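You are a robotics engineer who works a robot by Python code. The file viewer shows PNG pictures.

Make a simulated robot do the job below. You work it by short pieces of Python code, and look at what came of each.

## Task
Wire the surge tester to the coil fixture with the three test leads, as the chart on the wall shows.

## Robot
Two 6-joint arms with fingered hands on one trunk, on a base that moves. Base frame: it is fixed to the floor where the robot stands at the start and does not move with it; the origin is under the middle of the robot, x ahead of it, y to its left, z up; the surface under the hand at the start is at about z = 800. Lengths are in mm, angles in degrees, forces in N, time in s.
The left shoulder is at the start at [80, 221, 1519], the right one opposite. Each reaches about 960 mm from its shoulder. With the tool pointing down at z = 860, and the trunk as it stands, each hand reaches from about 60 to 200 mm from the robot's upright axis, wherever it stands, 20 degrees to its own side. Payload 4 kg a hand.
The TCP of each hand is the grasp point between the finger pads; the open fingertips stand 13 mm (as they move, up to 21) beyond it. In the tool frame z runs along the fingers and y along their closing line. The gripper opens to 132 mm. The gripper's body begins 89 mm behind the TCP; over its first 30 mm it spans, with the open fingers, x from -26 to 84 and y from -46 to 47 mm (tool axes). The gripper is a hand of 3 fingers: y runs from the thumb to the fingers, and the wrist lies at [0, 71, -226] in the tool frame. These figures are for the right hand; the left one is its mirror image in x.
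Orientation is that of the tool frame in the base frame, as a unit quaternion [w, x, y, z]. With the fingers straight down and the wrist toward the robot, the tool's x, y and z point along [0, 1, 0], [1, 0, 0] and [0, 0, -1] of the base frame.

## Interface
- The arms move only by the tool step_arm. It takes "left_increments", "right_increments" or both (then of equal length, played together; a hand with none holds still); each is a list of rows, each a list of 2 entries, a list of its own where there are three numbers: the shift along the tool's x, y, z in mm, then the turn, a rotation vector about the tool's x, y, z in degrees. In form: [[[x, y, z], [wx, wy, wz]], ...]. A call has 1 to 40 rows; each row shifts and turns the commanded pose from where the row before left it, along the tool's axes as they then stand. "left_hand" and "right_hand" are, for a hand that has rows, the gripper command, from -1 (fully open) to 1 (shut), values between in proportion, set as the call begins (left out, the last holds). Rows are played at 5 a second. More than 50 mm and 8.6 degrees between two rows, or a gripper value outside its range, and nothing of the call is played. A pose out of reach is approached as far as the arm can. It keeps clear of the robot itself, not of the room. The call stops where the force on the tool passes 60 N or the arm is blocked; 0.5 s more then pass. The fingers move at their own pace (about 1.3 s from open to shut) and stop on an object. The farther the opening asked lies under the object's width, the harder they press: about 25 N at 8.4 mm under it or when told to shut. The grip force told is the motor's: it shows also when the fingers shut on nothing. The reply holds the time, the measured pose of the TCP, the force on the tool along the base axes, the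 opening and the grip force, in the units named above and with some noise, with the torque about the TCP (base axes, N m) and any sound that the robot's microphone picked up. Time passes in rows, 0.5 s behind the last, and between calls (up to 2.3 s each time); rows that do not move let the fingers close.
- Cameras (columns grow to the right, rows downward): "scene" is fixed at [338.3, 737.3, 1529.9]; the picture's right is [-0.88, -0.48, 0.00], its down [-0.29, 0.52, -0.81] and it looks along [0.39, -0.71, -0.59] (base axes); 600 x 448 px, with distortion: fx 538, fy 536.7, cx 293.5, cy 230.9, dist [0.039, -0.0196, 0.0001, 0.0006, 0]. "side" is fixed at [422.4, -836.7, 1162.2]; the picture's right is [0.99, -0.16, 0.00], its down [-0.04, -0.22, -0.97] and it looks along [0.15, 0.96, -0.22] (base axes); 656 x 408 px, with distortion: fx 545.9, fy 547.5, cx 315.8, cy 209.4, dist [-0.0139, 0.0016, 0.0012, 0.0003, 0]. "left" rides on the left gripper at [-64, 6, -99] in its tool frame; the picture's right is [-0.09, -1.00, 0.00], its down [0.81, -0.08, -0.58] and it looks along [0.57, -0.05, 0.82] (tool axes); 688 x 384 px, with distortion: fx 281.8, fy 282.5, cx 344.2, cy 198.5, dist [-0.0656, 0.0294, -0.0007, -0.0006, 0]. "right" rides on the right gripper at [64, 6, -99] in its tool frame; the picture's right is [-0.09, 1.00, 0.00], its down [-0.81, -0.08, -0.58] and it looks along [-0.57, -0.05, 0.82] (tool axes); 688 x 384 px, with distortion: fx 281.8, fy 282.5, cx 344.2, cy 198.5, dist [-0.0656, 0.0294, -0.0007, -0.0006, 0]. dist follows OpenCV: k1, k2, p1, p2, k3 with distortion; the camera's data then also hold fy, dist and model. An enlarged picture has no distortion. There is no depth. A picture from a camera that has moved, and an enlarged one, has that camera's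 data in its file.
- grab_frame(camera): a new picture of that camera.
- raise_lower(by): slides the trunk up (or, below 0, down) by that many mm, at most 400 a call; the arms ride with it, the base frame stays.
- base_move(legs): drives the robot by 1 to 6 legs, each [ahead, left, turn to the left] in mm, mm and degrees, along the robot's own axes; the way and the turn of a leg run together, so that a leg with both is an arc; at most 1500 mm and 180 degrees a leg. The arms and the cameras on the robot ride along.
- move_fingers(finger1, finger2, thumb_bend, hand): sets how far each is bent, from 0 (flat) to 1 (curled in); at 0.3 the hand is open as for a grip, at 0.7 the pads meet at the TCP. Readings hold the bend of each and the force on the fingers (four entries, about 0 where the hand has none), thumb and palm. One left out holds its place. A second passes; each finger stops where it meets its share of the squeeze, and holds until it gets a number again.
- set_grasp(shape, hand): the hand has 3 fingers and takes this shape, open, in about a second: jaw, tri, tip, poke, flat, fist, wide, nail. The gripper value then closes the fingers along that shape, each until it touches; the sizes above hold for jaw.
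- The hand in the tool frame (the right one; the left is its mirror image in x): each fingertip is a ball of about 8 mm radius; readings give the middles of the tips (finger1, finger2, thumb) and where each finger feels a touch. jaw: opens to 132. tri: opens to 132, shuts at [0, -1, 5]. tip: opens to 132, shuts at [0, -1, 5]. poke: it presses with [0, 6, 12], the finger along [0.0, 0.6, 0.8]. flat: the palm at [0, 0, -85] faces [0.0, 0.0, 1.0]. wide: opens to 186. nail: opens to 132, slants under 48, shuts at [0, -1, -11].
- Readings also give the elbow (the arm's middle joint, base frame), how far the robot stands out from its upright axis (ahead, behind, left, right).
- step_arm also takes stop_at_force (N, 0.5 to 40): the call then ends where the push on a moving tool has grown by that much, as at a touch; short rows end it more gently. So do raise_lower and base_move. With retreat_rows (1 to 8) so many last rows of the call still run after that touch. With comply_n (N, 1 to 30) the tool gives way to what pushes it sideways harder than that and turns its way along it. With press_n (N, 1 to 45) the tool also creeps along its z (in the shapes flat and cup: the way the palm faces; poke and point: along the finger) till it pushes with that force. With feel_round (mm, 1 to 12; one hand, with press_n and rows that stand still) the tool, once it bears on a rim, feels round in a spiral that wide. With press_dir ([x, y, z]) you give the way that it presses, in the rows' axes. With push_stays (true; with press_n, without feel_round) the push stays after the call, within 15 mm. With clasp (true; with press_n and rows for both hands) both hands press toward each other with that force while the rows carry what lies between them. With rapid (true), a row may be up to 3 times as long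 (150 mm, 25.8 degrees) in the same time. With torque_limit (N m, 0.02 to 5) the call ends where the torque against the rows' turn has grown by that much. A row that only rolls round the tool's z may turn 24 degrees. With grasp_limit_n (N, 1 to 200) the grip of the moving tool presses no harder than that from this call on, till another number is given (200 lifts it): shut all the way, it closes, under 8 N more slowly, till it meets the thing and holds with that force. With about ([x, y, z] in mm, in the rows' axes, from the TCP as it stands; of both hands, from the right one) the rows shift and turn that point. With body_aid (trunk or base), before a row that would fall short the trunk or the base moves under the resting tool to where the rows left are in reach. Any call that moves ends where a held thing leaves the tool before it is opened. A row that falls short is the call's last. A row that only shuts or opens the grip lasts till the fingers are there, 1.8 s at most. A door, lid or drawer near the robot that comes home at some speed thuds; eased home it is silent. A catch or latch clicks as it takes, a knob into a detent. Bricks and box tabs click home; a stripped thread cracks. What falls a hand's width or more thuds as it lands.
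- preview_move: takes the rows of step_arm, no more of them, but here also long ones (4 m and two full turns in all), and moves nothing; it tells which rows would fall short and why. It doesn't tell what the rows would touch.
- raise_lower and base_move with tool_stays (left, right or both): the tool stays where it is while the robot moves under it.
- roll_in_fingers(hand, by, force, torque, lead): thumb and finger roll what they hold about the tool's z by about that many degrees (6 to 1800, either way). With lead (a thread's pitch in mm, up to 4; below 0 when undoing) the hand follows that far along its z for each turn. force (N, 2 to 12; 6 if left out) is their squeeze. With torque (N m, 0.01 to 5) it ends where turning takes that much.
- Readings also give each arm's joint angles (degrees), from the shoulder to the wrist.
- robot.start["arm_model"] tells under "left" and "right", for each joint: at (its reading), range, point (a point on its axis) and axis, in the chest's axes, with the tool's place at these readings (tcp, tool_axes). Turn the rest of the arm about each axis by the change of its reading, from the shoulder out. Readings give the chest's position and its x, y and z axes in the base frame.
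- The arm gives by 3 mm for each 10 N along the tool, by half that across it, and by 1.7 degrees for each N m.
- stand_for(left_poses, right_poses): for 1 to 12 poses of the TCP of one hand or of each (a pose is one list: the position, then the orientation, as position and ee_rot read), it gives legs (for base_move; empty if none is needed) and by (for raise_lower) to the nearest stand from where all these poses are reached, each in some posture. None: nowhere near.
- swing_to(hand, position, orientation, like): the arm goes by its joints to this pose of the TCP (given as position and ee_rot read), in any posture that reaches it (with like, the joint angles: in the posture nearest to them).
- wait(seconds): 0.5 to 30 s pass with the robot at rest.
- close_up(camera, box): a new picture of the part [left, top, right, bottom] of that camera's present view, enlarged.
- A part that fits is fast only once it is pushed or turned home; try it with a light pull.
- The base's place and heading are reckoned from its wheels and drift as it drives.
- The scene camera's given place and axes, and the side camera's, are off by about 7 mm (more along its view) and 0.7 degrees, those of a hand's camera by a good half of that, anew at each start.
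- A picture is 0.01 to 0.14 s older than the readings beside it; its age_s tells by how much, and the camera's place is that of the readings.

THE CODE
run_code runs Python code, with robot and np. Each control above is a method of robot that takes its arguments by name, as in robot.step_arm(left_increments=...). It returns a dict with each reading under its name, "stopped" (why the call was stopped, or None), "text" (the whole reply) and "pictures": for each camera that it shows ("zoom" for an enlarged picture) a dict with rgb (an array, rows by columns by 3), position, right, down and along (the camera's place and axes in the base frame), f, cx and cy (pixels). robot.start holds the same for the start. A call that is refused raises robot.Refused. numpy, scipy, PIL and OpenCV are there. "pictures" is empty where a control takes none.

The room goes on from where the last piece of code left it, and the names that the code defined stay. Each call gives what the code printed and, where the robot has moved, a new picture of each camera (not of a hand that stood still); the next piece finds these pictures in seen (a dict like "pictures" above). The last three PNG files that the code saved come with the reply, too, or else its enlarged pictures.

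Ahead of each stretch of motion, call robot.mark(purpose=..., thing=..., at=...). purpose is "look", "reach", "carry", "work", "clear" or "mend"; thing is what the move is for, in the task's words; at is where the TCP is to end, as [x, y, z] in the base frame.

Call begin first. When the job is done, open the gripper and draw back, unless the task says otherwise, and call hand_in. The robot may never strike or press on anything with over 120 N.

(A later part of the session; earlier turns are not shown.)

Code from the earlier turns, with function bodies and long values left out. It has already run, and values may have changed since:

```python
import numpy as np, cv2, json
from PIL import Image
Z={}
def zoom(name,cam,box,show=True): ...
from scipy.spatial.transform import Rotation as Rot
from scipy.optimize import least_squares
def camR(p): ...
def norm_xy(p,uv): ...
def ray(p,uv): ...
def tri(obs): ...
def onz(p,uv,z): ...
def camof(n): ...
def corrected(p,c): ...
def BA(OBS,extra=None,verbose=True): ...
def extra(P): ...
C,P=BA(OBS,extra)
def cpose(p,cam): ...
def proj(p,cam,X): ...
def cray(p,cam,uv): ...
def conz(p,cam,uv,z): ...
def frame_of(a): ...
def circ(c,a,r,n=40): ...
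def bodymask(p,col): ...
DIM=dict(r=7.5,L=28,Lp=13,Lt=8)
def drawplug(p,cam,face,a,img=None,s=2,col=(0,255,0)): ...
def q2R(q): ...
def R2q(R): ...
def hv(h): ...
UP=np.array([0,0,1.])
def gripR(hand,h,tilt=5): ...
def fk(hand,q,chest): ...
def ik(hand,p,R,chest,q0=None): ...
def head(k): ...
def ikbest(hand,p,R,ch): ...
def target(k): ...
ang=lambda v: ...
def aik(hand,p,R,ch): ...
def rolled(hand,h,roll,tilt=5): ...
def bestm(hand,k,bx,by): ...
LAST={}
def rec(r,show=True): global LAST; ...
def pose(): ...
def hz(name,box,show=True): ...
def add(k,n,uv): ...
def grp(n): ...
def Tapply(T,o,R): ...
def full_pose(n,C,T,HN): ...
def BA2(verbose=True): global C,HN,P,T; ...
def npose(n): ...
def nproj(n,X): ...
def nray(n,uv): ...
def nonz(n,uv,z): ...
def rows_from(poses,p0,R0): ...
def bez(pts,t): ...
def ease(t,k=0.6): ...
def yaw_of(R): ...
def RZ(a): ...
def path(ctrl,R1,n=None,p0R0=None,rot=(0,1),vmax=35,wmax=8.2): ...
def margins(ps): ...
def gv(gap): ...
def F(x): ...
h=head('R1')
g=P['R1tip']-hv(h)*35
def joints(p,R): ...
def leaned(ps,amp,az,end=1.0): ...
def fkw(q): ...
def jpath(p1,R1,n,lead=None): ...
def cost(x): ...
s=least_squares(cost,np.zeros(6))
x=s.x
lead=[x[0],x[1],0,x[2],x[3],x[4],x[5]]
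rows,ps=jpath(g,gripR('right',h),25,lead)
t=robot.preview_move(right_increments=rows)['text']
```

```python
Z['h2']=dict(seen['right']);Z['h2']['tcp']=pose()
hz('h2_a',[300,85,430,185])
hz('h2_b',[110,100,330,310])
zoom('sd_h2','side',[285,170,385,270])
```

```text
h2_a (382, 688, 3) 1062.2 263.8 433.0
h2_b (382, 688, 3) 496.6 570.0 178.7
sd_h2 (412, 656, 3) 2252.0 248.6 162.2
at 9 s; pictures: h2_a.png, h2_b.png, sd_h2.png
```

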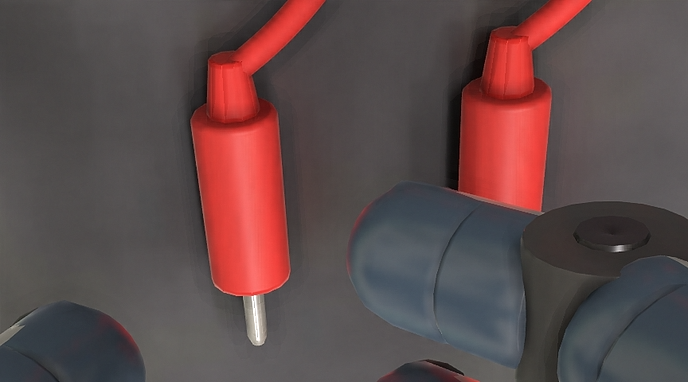

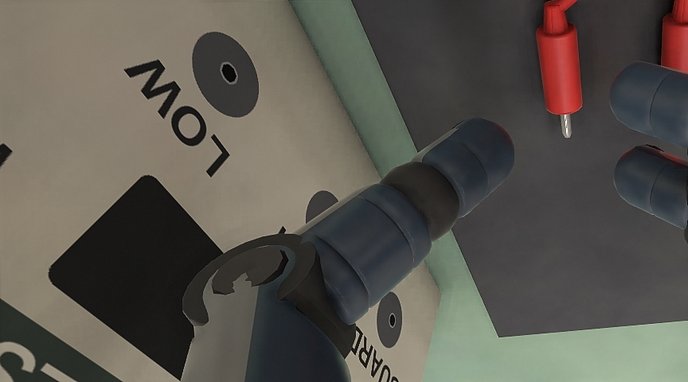

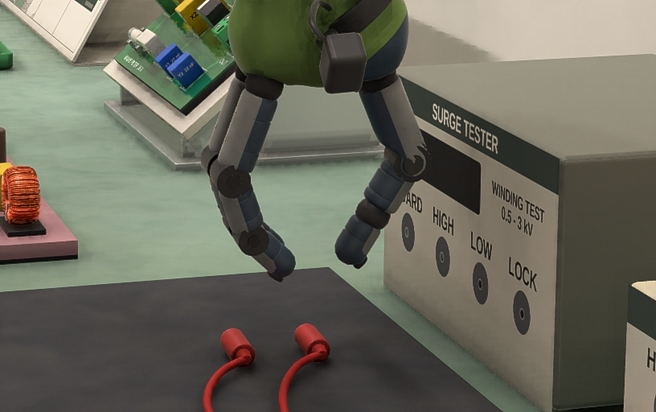

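```python
add('LOW','h2_b',(229,72));add('GUARD','h2_b',(392,320));add('matT','h2_b',(499,336.5))
add('R1tip','h2_a',(257,343));add('R1back','h2_a',(224,58));add('R2back','h2_a',(508,33))
BA2()
def ndraw(n,face,a,img=None,s=2,col=(0,255,0)):
    p=Z[n]
    if img is None: img=cv2.resize(p['rgb'],None,fx=s,fy=s,interpolation=cv2.INTER_CUBIC)
    a=a/np.linalg.norm(a)
    for c,r in [(face,DIM['r']),(face-a*DIM['L'],DIM['r']),(face,1.7),(face+a*DIM['Lp'],0.7),(face-a*(DIM['L']+DIM['Lt']),2.6)]:
        uv=(nproj(n,circ(c,a,r))+0.5)*s-0.5
        cv2.polylines(img,[np.round(uv*16).astype(np.int32)],True,col,1,cv2.LINE_AA,4)
    return img
def drawtips(n,img,s=2):
    p,R=pose();o,_=npose(n)
    for t in LAST['right_fingertips']:
        c=p+R@np.array(t);uv=(nproj(n,circ(c,c-o,8))+.5)*s-.5
        cv2.polylines(img,[np.round(uv*16).astype(np.int32)],True,(255,255,0),1,cv2.LINE_AA,4)
    return img
a=P['R1tip']-P['R1back'];a[2]=0;a/=np.linalg.norm(a);face=P['R1tip']-a*13.5
hz('h2_c',[270,90,430,230],False)
Image.fromarray(drawtips('h2_c',ndraw('h2_c',face,a))).save('a.png')
zoom('sd_h3','side',[295,200,365,265],False)
Image.fromarray(drawtips('sd_h3',ndraw('sd_h3',face,a))).save('b.png')
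```

```text
scene [1.07, -1.15, -8.86, 0.66, 0.35, 0.17]
side [0.2, 4.53, -1.25, 0.07, 0.06, -0.3]
left [-0.48, -0.13, -2.59, -0.03, 0.19, -0.06]
right [0.58, 0.13, 1.8, -0.06, -0.01, 0.13]
T [4.62, 14.85, 1.4]
{'1': [0.01, -0.01, 0.04, -0.03, 0.0, 0.01], '2': [-0.01, 0.01, 0.06, 0.0, 0.0, -0.01]}
GUARD [705.  374.9 840.7] [ 0.5 -0.1  0.2 -0.1 -0.2 -0.7  0.2 -0.1 -0.7 -0.7]
HIGH [712.9 320.1 840.7] [-0.  -0.1 -0.4 -1.   0.2  0.4  0.7 -0.7]
LOW [720.8 265.4 840.7] [-0.1  0.3 -0.1  0.1  0.5 -0.3  0.4 -0.1 -0.3  0.5]
LOCK [728.8 210.9 840.7] [-0.5 -0.1 -0.3  0.4  0.8 -0.4  0.3  1.2]
CORE [759.1   1.7 841.4] [ 0.1 -0.1 -0.  -0.2]
FINISH [767.2 -52.9 841.4] [-0.1 -0.1  0.   0.2]
START [ 775.2 -107.6  841.5] [-0.2  0.1 -0.6  0.  -0.1  0.5]
Tcorner [733.7 170.9 928.1] [-0.4  0.4  1.1 -0.2 -1.7  0.2]
Fcorner [ 781.5 -146.7  888.2] [ 0.4 -0.2  0.4  0.1 -0.4 -0.5]
matF [ 767.2 -197.6  800.5] [-0.2 -0.  -0.2  0.2 -0.2  0.1]
matT [673.8 452.1 800.5] [-0.6 -0.5 -0.2  0.9 -0.2  0.9 -0.5  0.3]
B1tip [ 518.9 -212.8  807.5] [ 0.2 -0.6 -0.1  0.1  0.  -0.2]
B2tip [ 479.7 -217.9  807.3] [-0.1 -0.8 -0.3  0.1  0.  -0.2]
B1back [ 512.5 -164.4  808.2] [-0.3  0.4 -0.1  0.2]
B2back [ 473.4 -169.3  808.7] [ 0.4  0.3  0.2 -0.1]
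Y1tip [561.8  42.8 807.4] [ 0.2  0.1  0.2 -0.2]
Y2tip [526.7  22.6 807.3] [ 0.4  0.1  0.5 -0.3]
Y1back [585.    0.6 808.4] [-0.1  0.  -0.1  0.3]
Y2back [550.4 -18.8 808.3] [-0.2 -0.  -0.2  0.2]
R1tip [633.4 309.7 808. ] [-0.7 -0.1  0.3  0.1  0.6 -0.2]
R2tip [593.4 306.6 807.6] [-0.3  0.  -0.4 -0.2 -0.7 -0.1]
R1back [637.7 260.4 808.3] [ 0.2  0.1  0.4  0.1  1.1  0.6 -0.1  0.2]
R2back [597.9 257.2 808.4] [ 0.   0.2 -0.  -0.1  0.6  0.1  0.2  0. ]
HOOD [751.   56.4 841.4] [-0.   0.1]
h2_c (382, 688, 3) 761.7 327.6 296.6
sd_h3 (412, 656, 3) 3466.2 237.9 59.6
at 9 s; pictures: a.png, b.png
```

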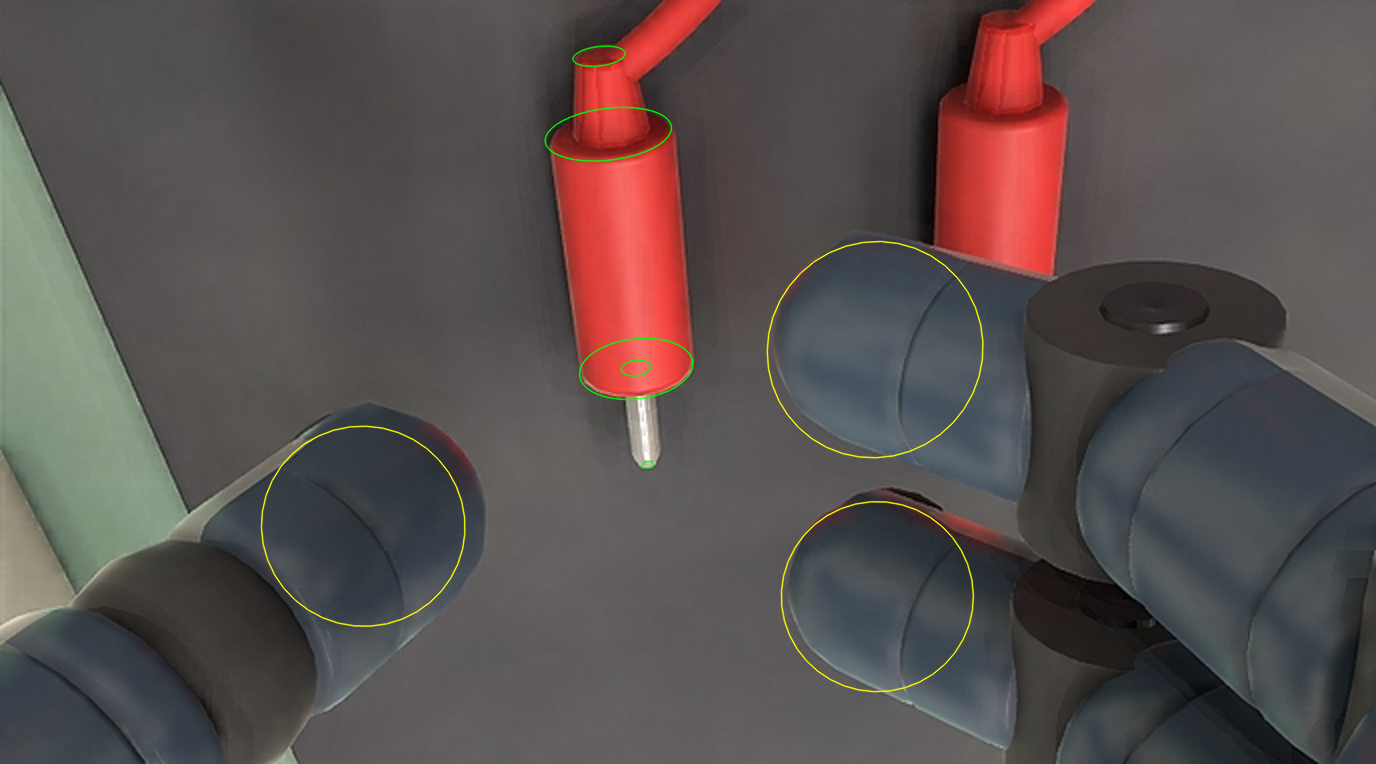

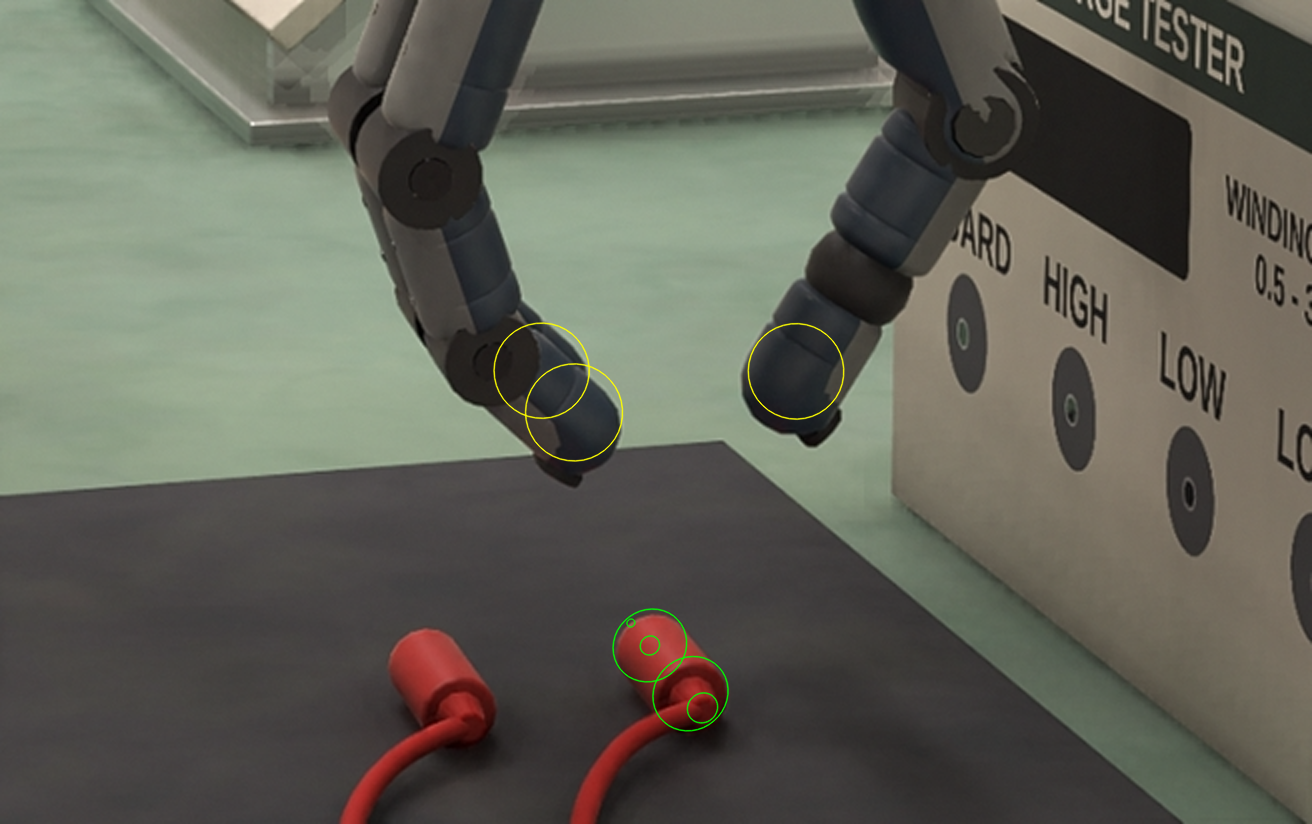

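```python
h=head('R1');print(h)
Rg=gripR('right',h)
g=P['R1tip']-hv(h)*35.1
g1=g.copy();g1[2]=821
p0,R0=pose()
rows,ps=path([[g1[0],g1[1],850],g1],Rg,n=8)
ps+= [(g1-UP*k,Rg) for k in np.arange(1,8)]
rows=rows_from(ps,p0,R0)
robot.mark(purpose='reach',thing='red test lead, first plug',at=F(g1-UP*4))
r=rec(robot.step_arm(right_increments=rows,right_hand=gv(20),stop_at_force=2.5));print(F(g1))
```

```text
94.9394926661884
time : 12.7
right_position : [634.8, 272.5, 818.1]
right_ee_rot : [-0.029, 0.737, -0.675, -0.031]
right_contact_force : [0.7, 0.3, -0.7]
right_wrist_torque : [0.02, -0.03, -0.01]
right_finger_gap : 19.0
right_grip_force : 0.1
right_bend : [0.64, 0.64, 0.64]
right_finger forces : [0.3, 0.1, 0.0, 0.0, 0.1, 0.1]
right_fingertips : [[11.3, 18.6, 5.8], [-11.7, 17.1, 5.4], [0.2, -19.3, 3.4]]
right_joint angles : [18.2, 2.7, 0.0, 76.4, -8.8, -39.3, -158.9]
chest position : [7.2, 247.1, 1518.2]
stopped : stopped in row 14 (right hand): the force on the tool changed by as much as was asked; the commanded pose now lies on the row's line, as far along as the tool got
  > right joints allow a turn about the tool's z of: [340.0, 0.0]
  > stopped in row 14 (right hand): the force on the tool changed by as much as was asked; the commanded pose now lies on the row's line, as far along as the tool got
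[636.4, 274.8, 821.0]
at 13 s; pictures: scene, right, side
```

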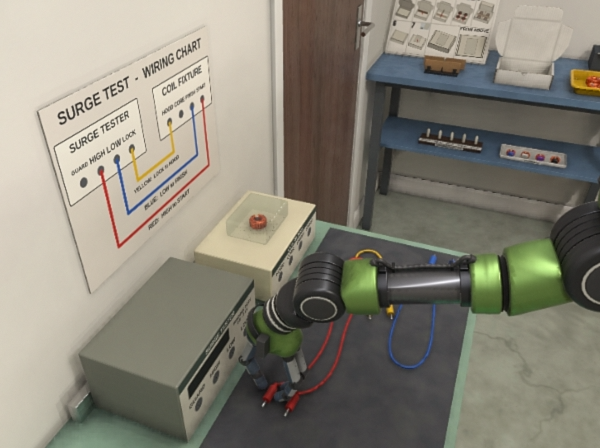

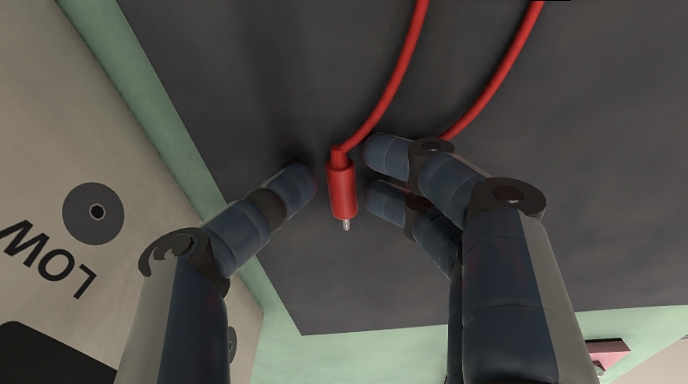

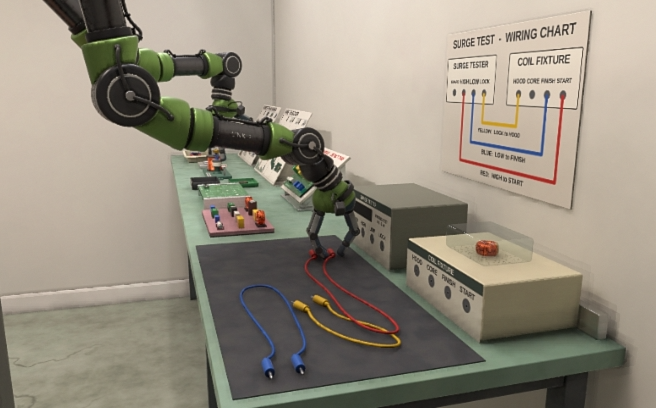

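```python
hz('h3_a',[270,115,430,245],False)
a=hv(h);face=P['R1tip']-a*13.5
Image.fromarray(drawtips('h3_a',ndraw('h3_a',face,a))).save('a.png')
zoom('sd_h4','side',[295,220,365,280],False)
Image.fromarray(drawtips('sd_h4',ndraw('sd_h4',face,a))).save('b.png')
zoom('sc_h4','scene',[235,350,315,425],False)
Image.fromarray(drawtips('sc_h4',ndraw('sc_h4',face,a))).save('c.png')
```

```text
h3_a (382, 688, 3) 822.3 326.5 245.6
sd_h4 (412, 656, 3) 3755.4 230.4 -72.9
sc_h4 (447, 600, 3) 3226.0 410.7 -714.5
at 13 s; pictures: a.png, b.png, c.png
```

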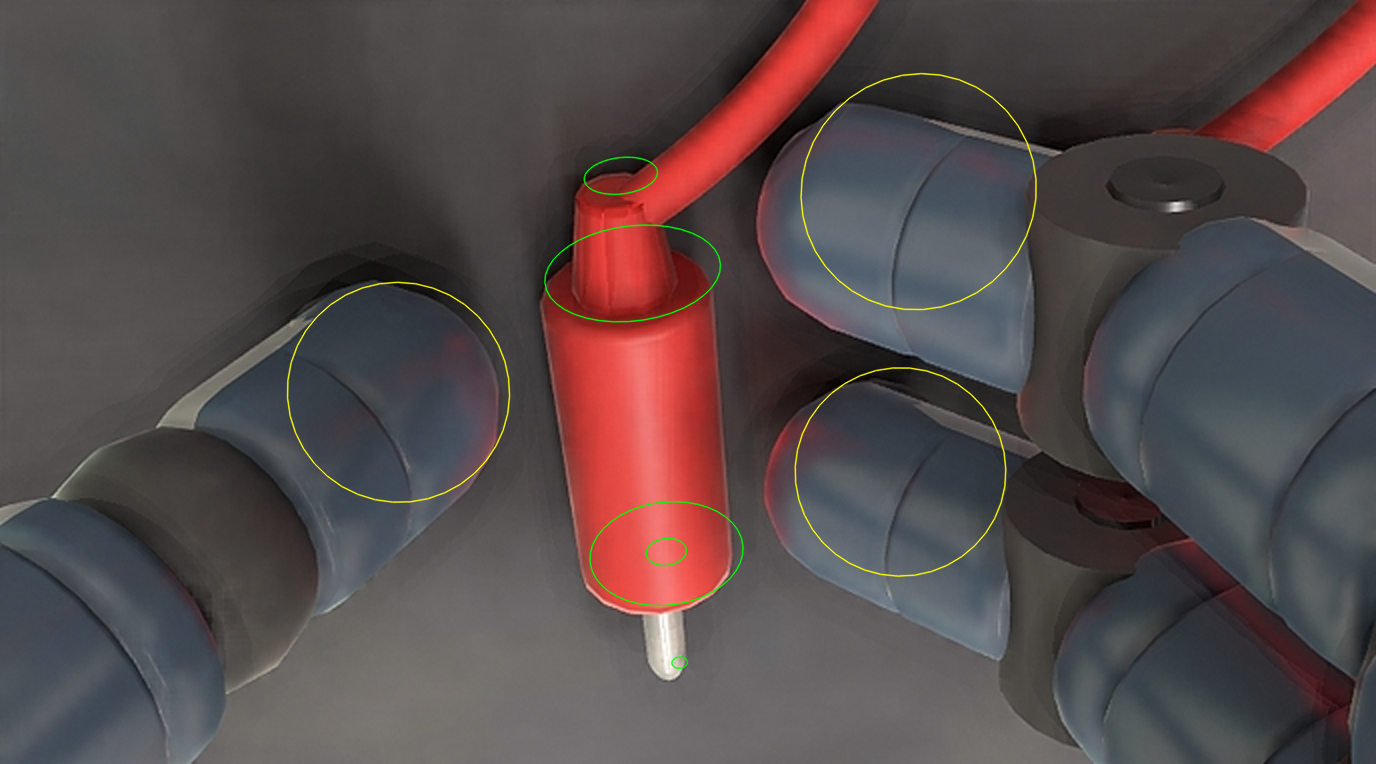

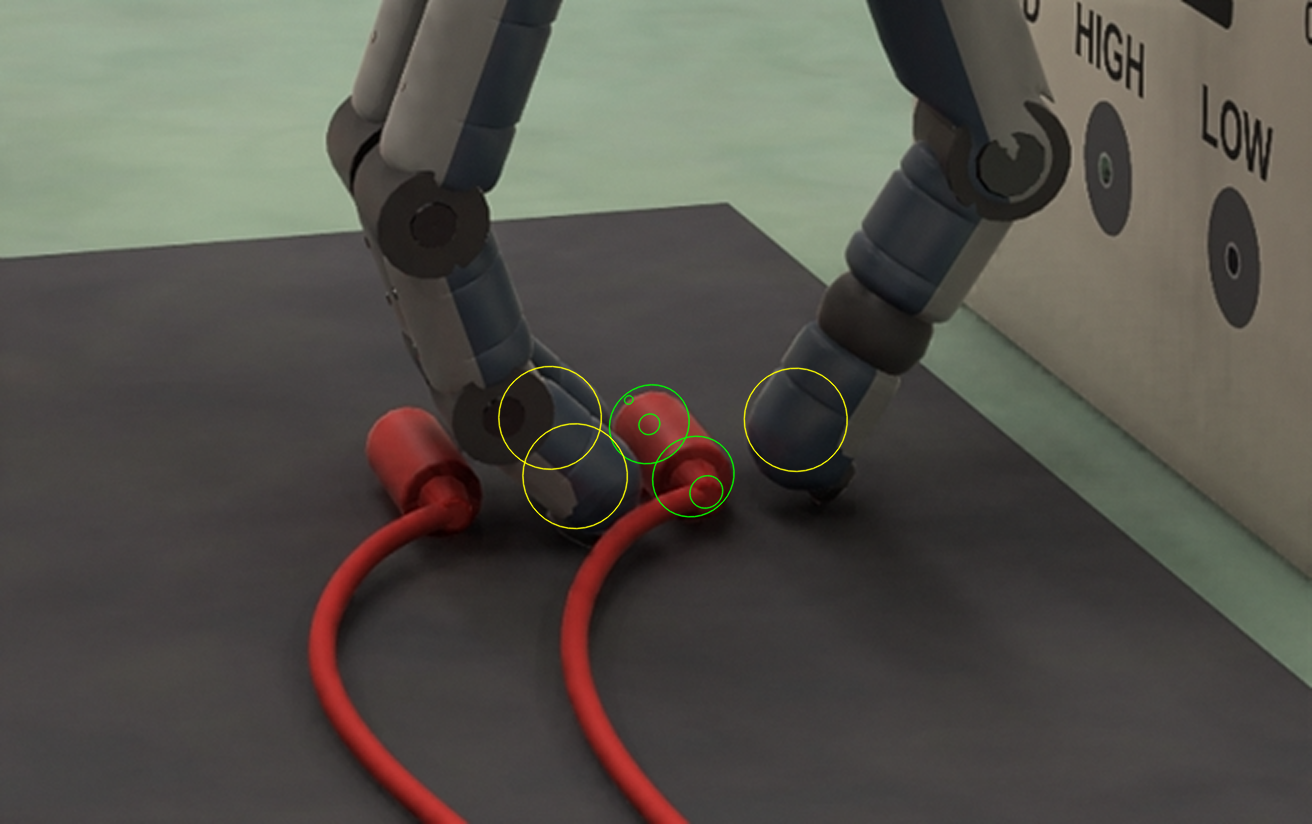

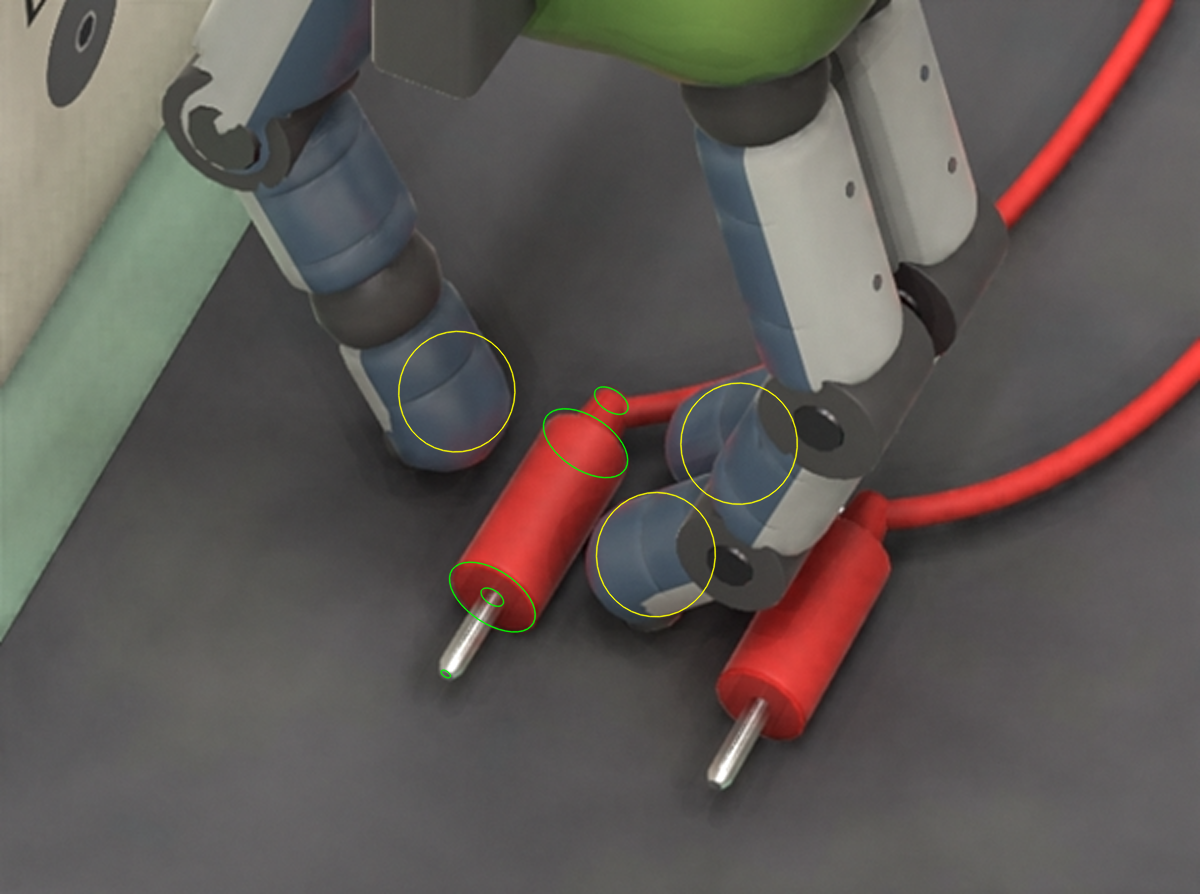

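```python
from scipy.ndimage import map_coordinates, gaussian_filter
CAM_T=np.array([64.,6.,-99.])
def camtool():
    # hand camera in the tool frame: nominal axes, then the fitted correction
    Rs=[Z[n]['tcp'][1].T@camR(Z[n]) for n in Z if n[0]=='h'];os_=[Z[n]['tcp'][1].T@(Z[n]['position']-Z[n]['tcp'][0]) for n in Z if n[0]=='h']
    R=Rot.from_matrix(np.array(Rs)).mean().as_matrix();o=np.mean(os_,0)
    return o+R@C['right'][:3],R@Rot.from_rotvec(np.radians(C['right'][3:])).as_matrix()
for n in Z:
    if n[0]=='h': print(n,Z[n]['tcp'][1].T@(Z[n]['position']-Z[n]['tcp'][0]),Z[n]['position'],Z[n]['tcp'][0])
def colmap(rgb,col):
    im=rgb.astype(float);R,G,B=im[...,0],im[...,1],im[...,2]
    m={'R':R-(G+B)/2,'B':B-(R+G)/2,'Y':(R+G)/2-B}[col]
    return gaussian_filter(m/(im.max(2)+25),0.7)
def pj(p,o,R,X):
    q=(np.atleast_2d(X)-o)@R;return q[:,:2]/q[:,2:]*p['f']+np.array([p['cx'],p['cy']])
def outline(face,a,o):
    # silhouette points of the body with outward normals
    a=a/np.linalg.norm(a);v=o-face;v=v-a*(v@a);d=np.linalg.norm(v);v/=d;u=np.cross(a,v);r=DIM['r'];al=np.arccos(r/d);pts=[];ns=[]
    for sg in (1,-1):
        nn=v*np.cos(al)+sg*u*np.sin(al)
        for s in np.linspace(1.5,DIM['L']-1.5,26): pts.append(face-a*s+nn*r);ns.append(nn)
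    for c,sg in ((face,1),(face-a*DIM['L'],-1)):
        away=((o-c)@a)*sg<0
        ts=np.linspace(-1.15,1.15,18)+(0 if away else np.pi)
        for t in ts:
            nn=v*np.cos(t)+u*np.sin(t)
            if sg<0 and abs(np.sin(t))<0.75: continue
            pts.append(c+nn*(r-0.15)-sg*a*0.15);ns.append(nn*0.5+sg*a)
    return np.array(pts),np.array(ns)
def edges(p,o,R,cm,face,a,w):
    X,N=outline(face,a,o);uv=pj(p,o,R,X);nn=pj(p,o,R,X+N*0.3)-uv;nn/=np.linalg.norm(nn,axis=1)[:,None]
    t=np.linspace(-w,w,int(8*w)+1);S=uv[:,None,:]+t[None,:,None]*nn[:,None,:]
    pr=map_coordinates(cm,[S[...,1],S[...,0]],order=1,mode='nearest');gr=-np.gradient(pr,t,axis=1)
    j=gr.argmax(1);ok=(gr.max(1)>0.035)&(j>0)&(j<len(t)-1)
    return uv+t[j][:,None]*nn,nn,ok
def fitplug(views,col,face,a,prior=None,ws=(22,12,6,4),verbose=True):
    # views: (picture, camera origin, camera axes, pin tip pixel or None)
    face=np.array(face,float);a=np.array(a,float);cms=[colmap(v[0]['rgb'],col) for v in views]
    for w in ws:
        E=[edges(v[0],v[1],v[2],cm,face,a,w) for v,cm in zip(views,cms)]
        _,u1,u2=frame_of(a) if abs(a[2])<0.9 else (0,np.array([1.,0,0]),np.array([0,1.,0]))
        def un(x):
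            b=a+u1*x[3]+u2*x[4];return face+x[:3],b/np.linalg.norm(b)
        def res(x):
            f,b=un(x);r=[]
            for v,(e,nn,ok) in zip(views,E):
                uv=pj(v[0],v[1],v[2],outline(f,b,v[1])[0]);r+=list((((uv-e)*nn).sum(1))[ok])
                if v[3] is not None: r+=list(2*(pj(v[0],v[1],v[2],f+b*(DIM['Lp']-0.3))[0]-np.array(v[3])))
            if prior: r+=list(prior(f,b))
            return np.array(r)
        s=least_squares(res,np.zeros(5),loss='cauchy',f_scale=max(w/5,0.7),x_scale=[1,1,1,.03,.03]);face,a=un(s.x)
    if verbose: print('fit',np.round(face,2).tolist(),np.round(a,3).tolist(),'n',[int(e[2].sum()) for e in E],'med',np.median(np.abs(s.fun)).round(2))
    return face,a
def showfit(p,o,R,face,a,fn,s=2):
    img=cv2.resize(p['rgb'],None,fx=s,fy=s,interpolation=cv2.INTER_CUBIC)
    for c,r in [(face,DIM['r']),(face-a*DIM['L'],DIM['r']),(face,1.7),(face+a*DIM['Lp'],0.7),(face-a*(DIM['L']+DIM['Lt']),2.6)]:
        uv=(pj(p,o,R,circ(c,a,r))+0.5)*s-0.5
        cv2.polylines(img,[np.round(uv*16).astype(np.int32)],True,(0,255,0),1,cv2.LINE_AA,4)
    if fn: Image.fromarray(img).save(fn)
    return img
oT,RT=camtool();print(oT)
p,R=pose()
ft,at=fitplug([(Z['h3_a'],oT,RT,None)],'R',R.T@(face-p),R.T@a)
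print(p+R@ft,R@at)
showfit(Z['h3_a'],oT,RT,ft,at,'a.png')
p2,R2=Z['h2_a']['tcp']
f2,a2=fitplug([(Z['h2_a'],oT,RT,None)],'R',R2.T@(face-p2),R2.T@a);print(p2+R2@f2,R2@a2,face,a)
showfit(Z['h2_a'],oT,RT,f2,a2,'b.png');
```

```text
h1 [ 63.6   7.2 -99.4] [ 596.1  571.4 1085.3] [628.6 516.4 985.8]
h1a [ 63.6   7.2 -99.4] [ 596.1  571.4 1085.3] [628.6 516.4 985.8]
h1b [ 63.6   7.2 -99.4] [ 596.1  571.4 1085.3] [628.6 516.4 985.8]
h2 [  64.8    7.6 -100.5] [633.4 203.  958.8] [634.7 276.5 864.2]
h2_a [  64.8    7.6 -100.5] [633.4 203.  958.8] [634.7 276.5 864.2]
h2_b [  64.8    7.6 -100.5] [633.4 203.  958.8] [634.7 276.5 864.2]
h2_c [  64.8    7.6 -100.5] [633.4 203.  958.8] [634.7 276.5 864.2]
h3_a [  62.6    4.8 -100. ] [636.1 201.5 912.4] [634.8 272.5 818.1]
[ 62.9   7.6 -98.6]
fit [-24.71, -0.22, 15.07] [-0.999, -0.006, 0.035] n [76] med 0.27
[632.8 298.3 805.2] [-0.1  1.   0. ]
fit [-14.78, -1.6, 56.98] [-0.986, -0.011, 0.167] n [76] med 0.28
[634.6 296.1 808.7] [-0.1  1.  -0.1] [634.6 296.3 808. ] [-0.1  1.   0. ]
at 13 s; pictures: a.png, b.png
```

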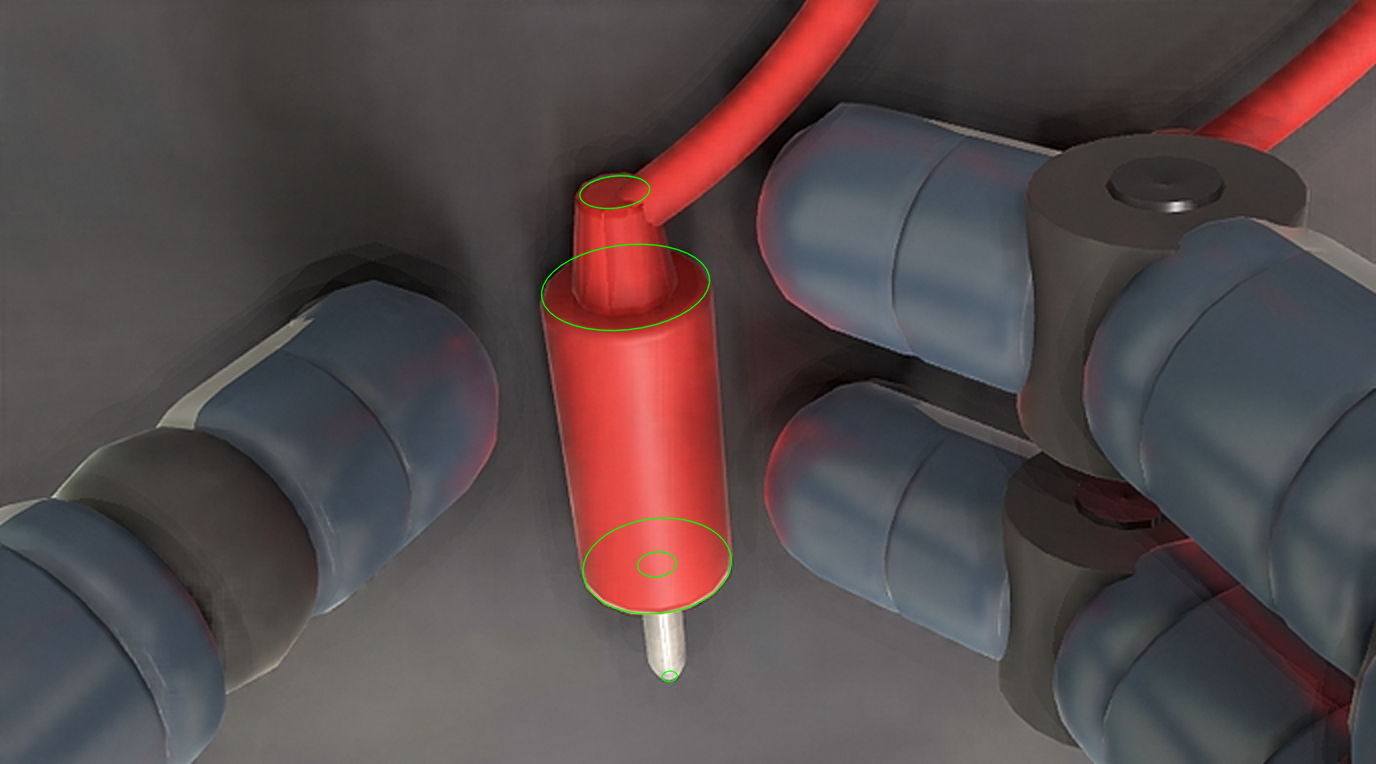

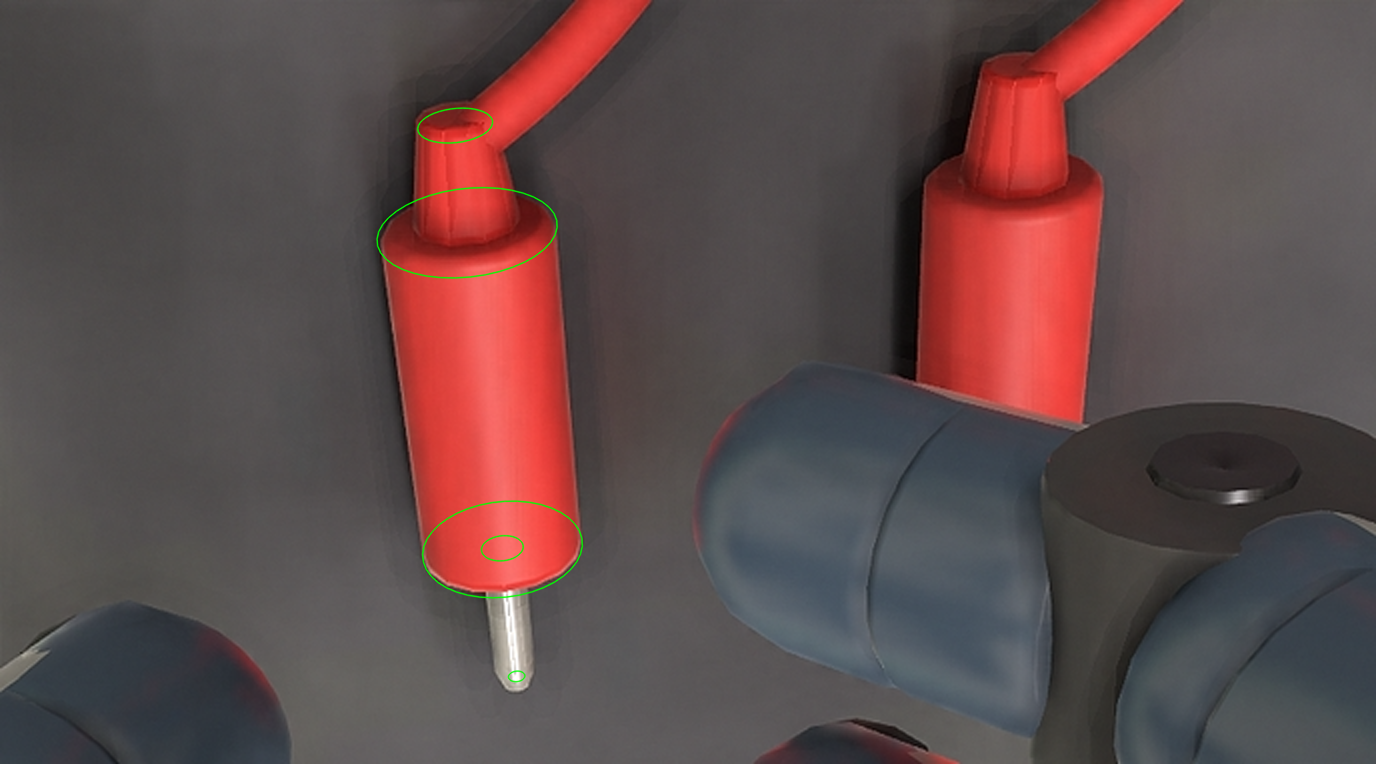

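```python
for i in range(5):
    r=robot.grab_frame(camera='right');p=r['pictures']['right']
    print(p['position'],np.round(p['along'],4).tolist(),np.round(p['right'],4).tolist(),r.get('right_position'),r.get('right_ee_rot'),r.get('time'))
print(r.keys(),r['text'])
for n in ['right0','h1','h2','h3_a']:
    q=Z[n];R=q['tcp'][1] if 'tcp' in q else q2R(robot.start['right_ee_rot'])
    print(np.round(R.T@camR(q),4).T.tolist())
```

```text
[636.1 201.5 912.4] [0.0001, 0.6436, -0.7654] [-1.0, 0.006, 0.0049] None None None
[636.1 201.5 912.4] [0.0001, 0.6436, -0.7654] [-1.0, 0.006, 0.0049] None None None
[636.1 201.5 912.4] [0.0001, 0.6436, -0.7654] [-1.0, 0.006, 0.0049] None None None
[636.1 201.5 912.4] [0.0001, 0.6436, -0.7654] [-1.0, 0.006, 0.0049] None None None
[636.1 201.5 912.4] [0.0001, 0.6436, -0.7654] [-1.0, 0.006, 0.0049] None None None
dict_keys(['stopped', 'text', 'taken', 'pictures']) taken
[[-0.0919, 0.9958, 0.003], [-0.8145, -0.0734, -0.5756], [-0.5729, -0.0554, 0.8177]]
[[-0.0907, 0.9958, -0.0032], [-0.814, -0.0759, -0.5759], [-0.5737, -0.0496, 0.8175]]
[[-0.0932, 0.9957, 0.0003], [-0.8143, -0.0761, -0.5755], [-0.5729, -0.0539, 0.8179]]
[[-0.0937, 0.9956, 0.0022], [-0.8136, -0.0754, -0.5765], [-0.5739, -0.0558, 0.8171]]
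at 13 s; pictures: none, as the robot has not moved
```

```python
def step(dw,n=1,R=None):
    R=pose()[1] if R is None else R
    d=(R.T@np.array(dw,float))/n
    return [[np.round(d,3).tolist(),[0,0,0]] for _ in range(n)]
STILL=[[0,0,0],[0,0,0]]
robot.mark(purpose='reach',thing='red test lead, first plug',at=F(pose()[0]+hv(h)*2))
r=rec(robot.step_arm(right_increments=step(hv(h)*2-UP*0.6,1,Rg)),False)
r=rec(robot.step_arm(right_increments=[STILL]*3,right_hand=1,grasp_limit_n=18))
hz('h4_a',[270,115,430,245])
zoom('sd_h5','side',[295,220,365,280])
zoom('sc_h5','scene',[235,350,315,425])
```

```text
time : 14.9
right_position : [635.4, 274.0, 818.4]
right_ee_rot : [-0.029, 0.737, -0.675, -0.031]
right_contact_force : [-1.1, -1.3, 3.1]
right_wrist_torque : [0.0, 0.05, 0.0]
right_finger_gap : 3.8
right_grip_force : 11.4
right_bend : [0.69, 0.68, 0.68]
right_finger forces : [5.7, 7.5, 0.0, 0.0, 12.9, 0.0]
right_fingertips : [[12.5, 8.7, 6.3], [-11.2, 11.4, 4.7], [-0.8, -10.0, 4.3]]
right_joint angles : [18.0, 2.9, 0.0, 76.2, -9.1, -39.5, -158.6]
chest position : [6.4, 247.0, 1518.2]
stopped : None
  > right joints allow a turn about the tool's z of: [340.0, 0.0]
right_mean force : [-1.55, -0.63, 3.2]
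right_touch : [[9.7, 4.7, 9.4], [-11.3, 5.2, 8.2], [0.3, -5.1, 6.4]]
h4_a (382, 688, 3) 822.3 326.5 245.6
sd_h5 (412, 656, 3) 3755.4 230.4 -72.9
sc_h5 (447, 600, 3) 3226.0 410.7 -714.5
at 15 s; pictures: scene, right, side, h4_a.png, sd_h5.png, sc_h5.png
```

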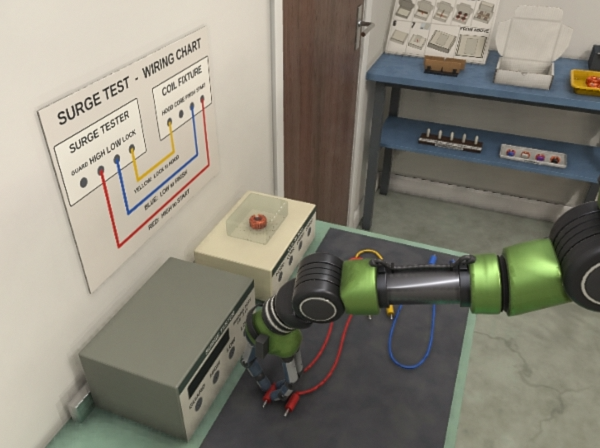

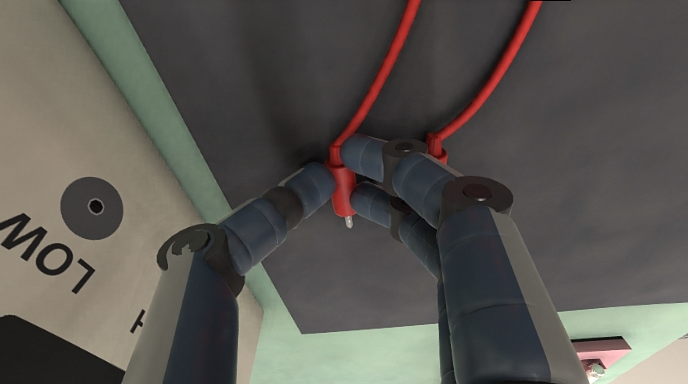

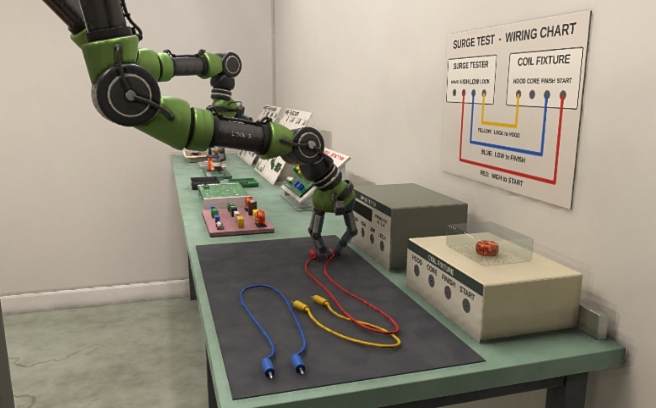

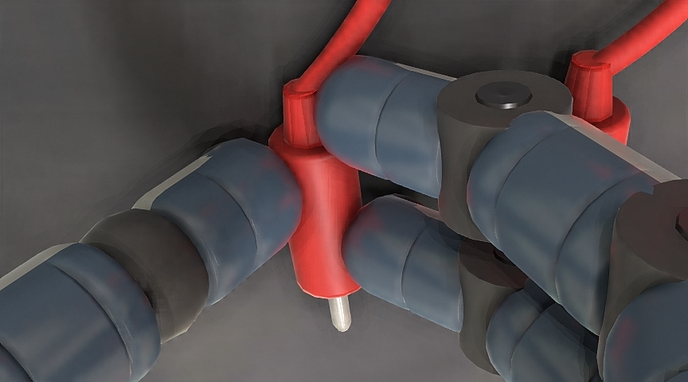

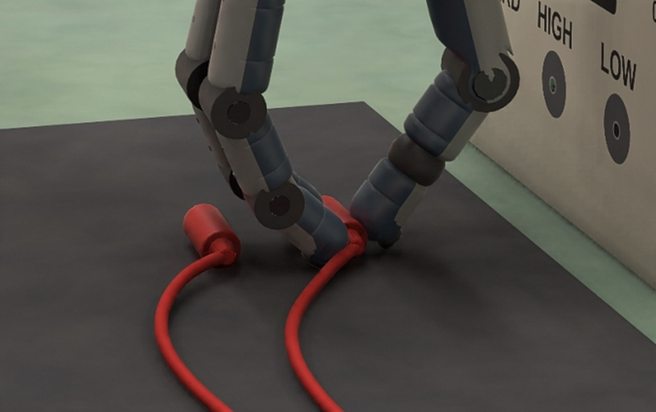

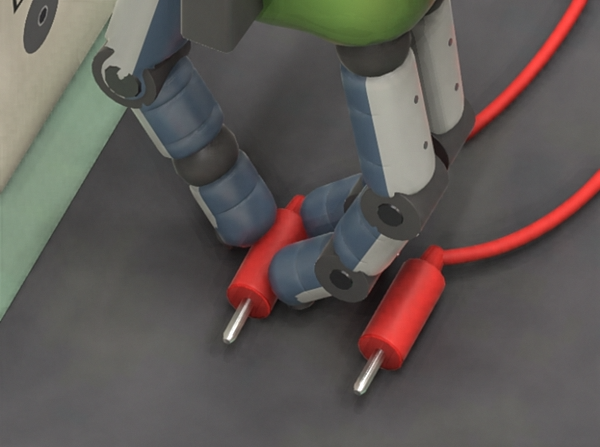

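```python
robot.mark(purpose='carry',thing='red test lead, first plug',at=F(pose()[0]+UP*32))
rows=step(UP*3,1,Rg)+step(UP*5,1,Rg)+step(UP*24,3,Rg)
r=rec(robot.step_arm(right_increments=rows))
hz('h5_a',[270,115,430,245])
zoom('sd_h6','side',[295,205,365,265])
zoom('sc_h6','scene',[235,340,315,415])
```

```text
time : 16.8
right_position : [634.2, 276.4, 846.9]
right_ee_rot : [-0.029, 0.737, -0.675, -0.031]
right_contact_force : [-0.6, 0.4, 0.4]
right_wrist_torque : [0.0, 0.0, 0.0]
right_finger_gap : 0.1
right_grip_force : 14.2
right_bend : [0.71, 0.71, 0.7]
right_finger forces : [0.1, 0.0, 0.0, 0.0, 0.0, 0.1]
right_fingertips : [[11.8, 5.1, 5.5], [-12.7, 5.1, 5.4], [-0.1, -5.4, 3.8]]
right_joint angles : [17.7, 1.5, 0.0, 82.9, -8.4, -44.6, -159.4]
chest position : [7.0, 247.1, 1518.2]
stopped : stopped in row 5 (right hand): the held thing left the tool; the commanded pose is now the measured one
  > right joints allow a turn about the tool's z of: [340.0, 0.0]
  > stopped in row 5 (right hand): the held thing left the tool; the commanded pose is now the measured one
h5_a (382, 688, 3) 822.3 326.5 245.6
sd_h6 (412, 656, 3) 3755.4 230.4 30.2
sc_h6 (447, 600, 3) 3222.4 410.4 -654.0
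at 17 s; pictures: scene, right, side, h5_a.png, sd_h6.png, sc_h6.png
```

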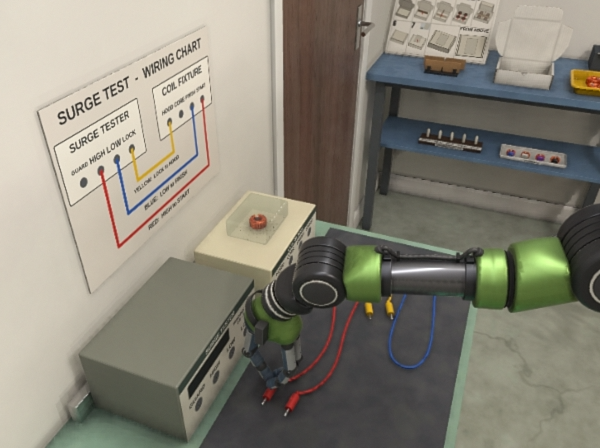

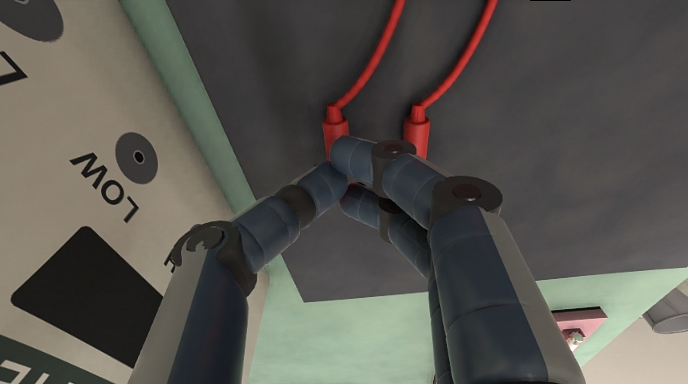

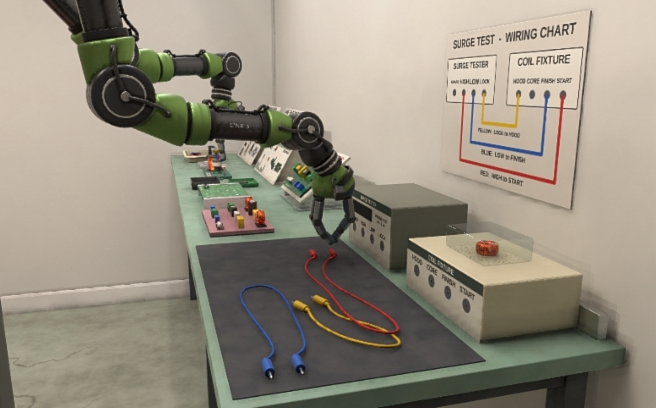

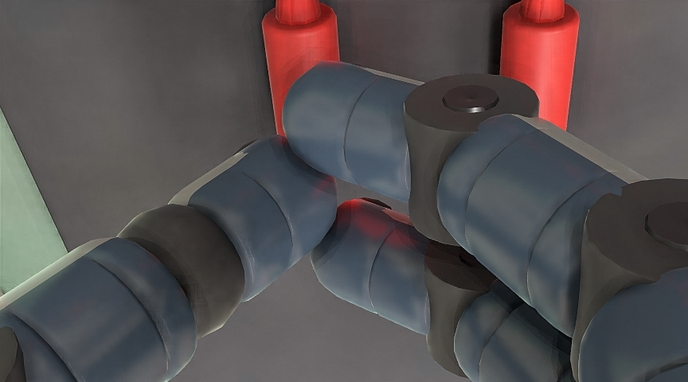

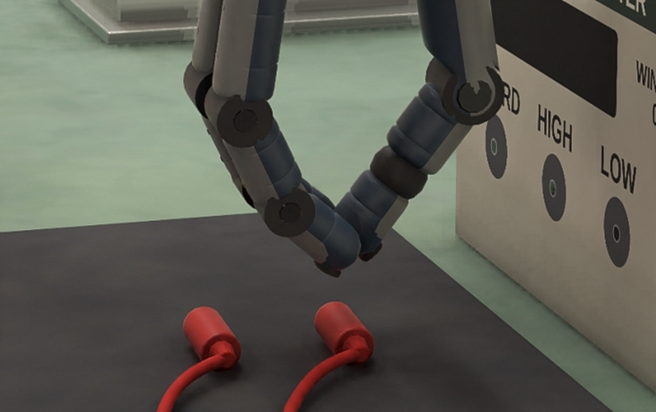

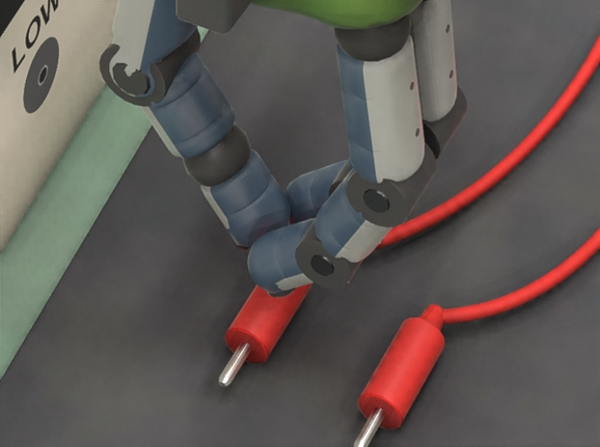

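```python
p,R=pose()
robot.mark(purpose='mend',thing='red test lead, first plug',at=F(p+np.array([-18,0,4])))
r=rec(robot.step_arm(right_increments=step([-18,0,4],2,Rg)),False)
r=rec(robot.set_grasp(shape='nail',hand='right'))
g=P['R1tip']-hv(h)*35.1
r=rec(robot.step_arm(right_increments=step([18,0,-8],4,Rg),right_hand=gv(23),grasp_limit_n=5))
hz('h6_a',[270,95,430,245])
zoom('sd_h7','side',[295,205,365,265])
zoom('sc_h7','scene',[235,340,315,415])
```

```text
time : 18.8
right_position : [616.8, 274.6, 851.1]
right_ee_rot : [-0.029, 0.737, -0.675, -0.031]
right_contact_force : [-0.2, 0.0, 0.4]
right_wrist_torque : [0.0, 0.03, -0.03]
right_finger_gap : 130.9
right_grip_force : 0.1
right_bend : [0.34, 0.32, 0.31]
right_finger forces : [0.1, 0.0, 0.0, 0.0, 0.0, 0.0]
right_fingertips : [[11.7, 67.0, 8.7], [-12.0, 69.2, 7.6], [-0.5, -66.4, 6.8]]
right_joint angles : [16.9, -1.3, 0.0, 86.7, -9.0, -45.6, -158.5]
chest position : [6.9, 247.1, 1518.2]
stopped : None
time : 20.2
right_position : [636.7, 275.0, 844.0]
right_ee_rot : [-0.029, 0.737, -0.675, -0.031]
right_contact_force : [-0.1, -0.2, -0.3]
right_wrist_torque : [-0.01, 0.02, 0.02]
right_finger_gap : 40.4
right_grip_force : 0.0
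right_bend : [0.61, 0.61, 0.48]
right_finger forces : [0.1, 0.0, 0.0, 0.0, 0.0, 0.1]
right_fingertips : [[11.9, 29.3, -10.0], [-12.0, 29.5, -10.4], [0.4, -29.6, -10.9]]
right_joint angles : [17.9, 1.7, 0.0, 82.1, -8.3, -43.9, -159.6]
chest position : [7.1, 247.1, 1518.2]
stopped : None
  > right joints allow a turn about the tool's z of: [340.0, 0.0]
h6_a (382, 688, 3) 711.3 328.8 264.0
sd_h7 (412, 656, 3) 3755.4 230.4 30.2
sc_h7 (447, 600, 3) 3222.4 410.4 -654.0
at 21 s; pictures: scene, right, side, h6_a.png, sd_h7.png, sc_h7.png
```

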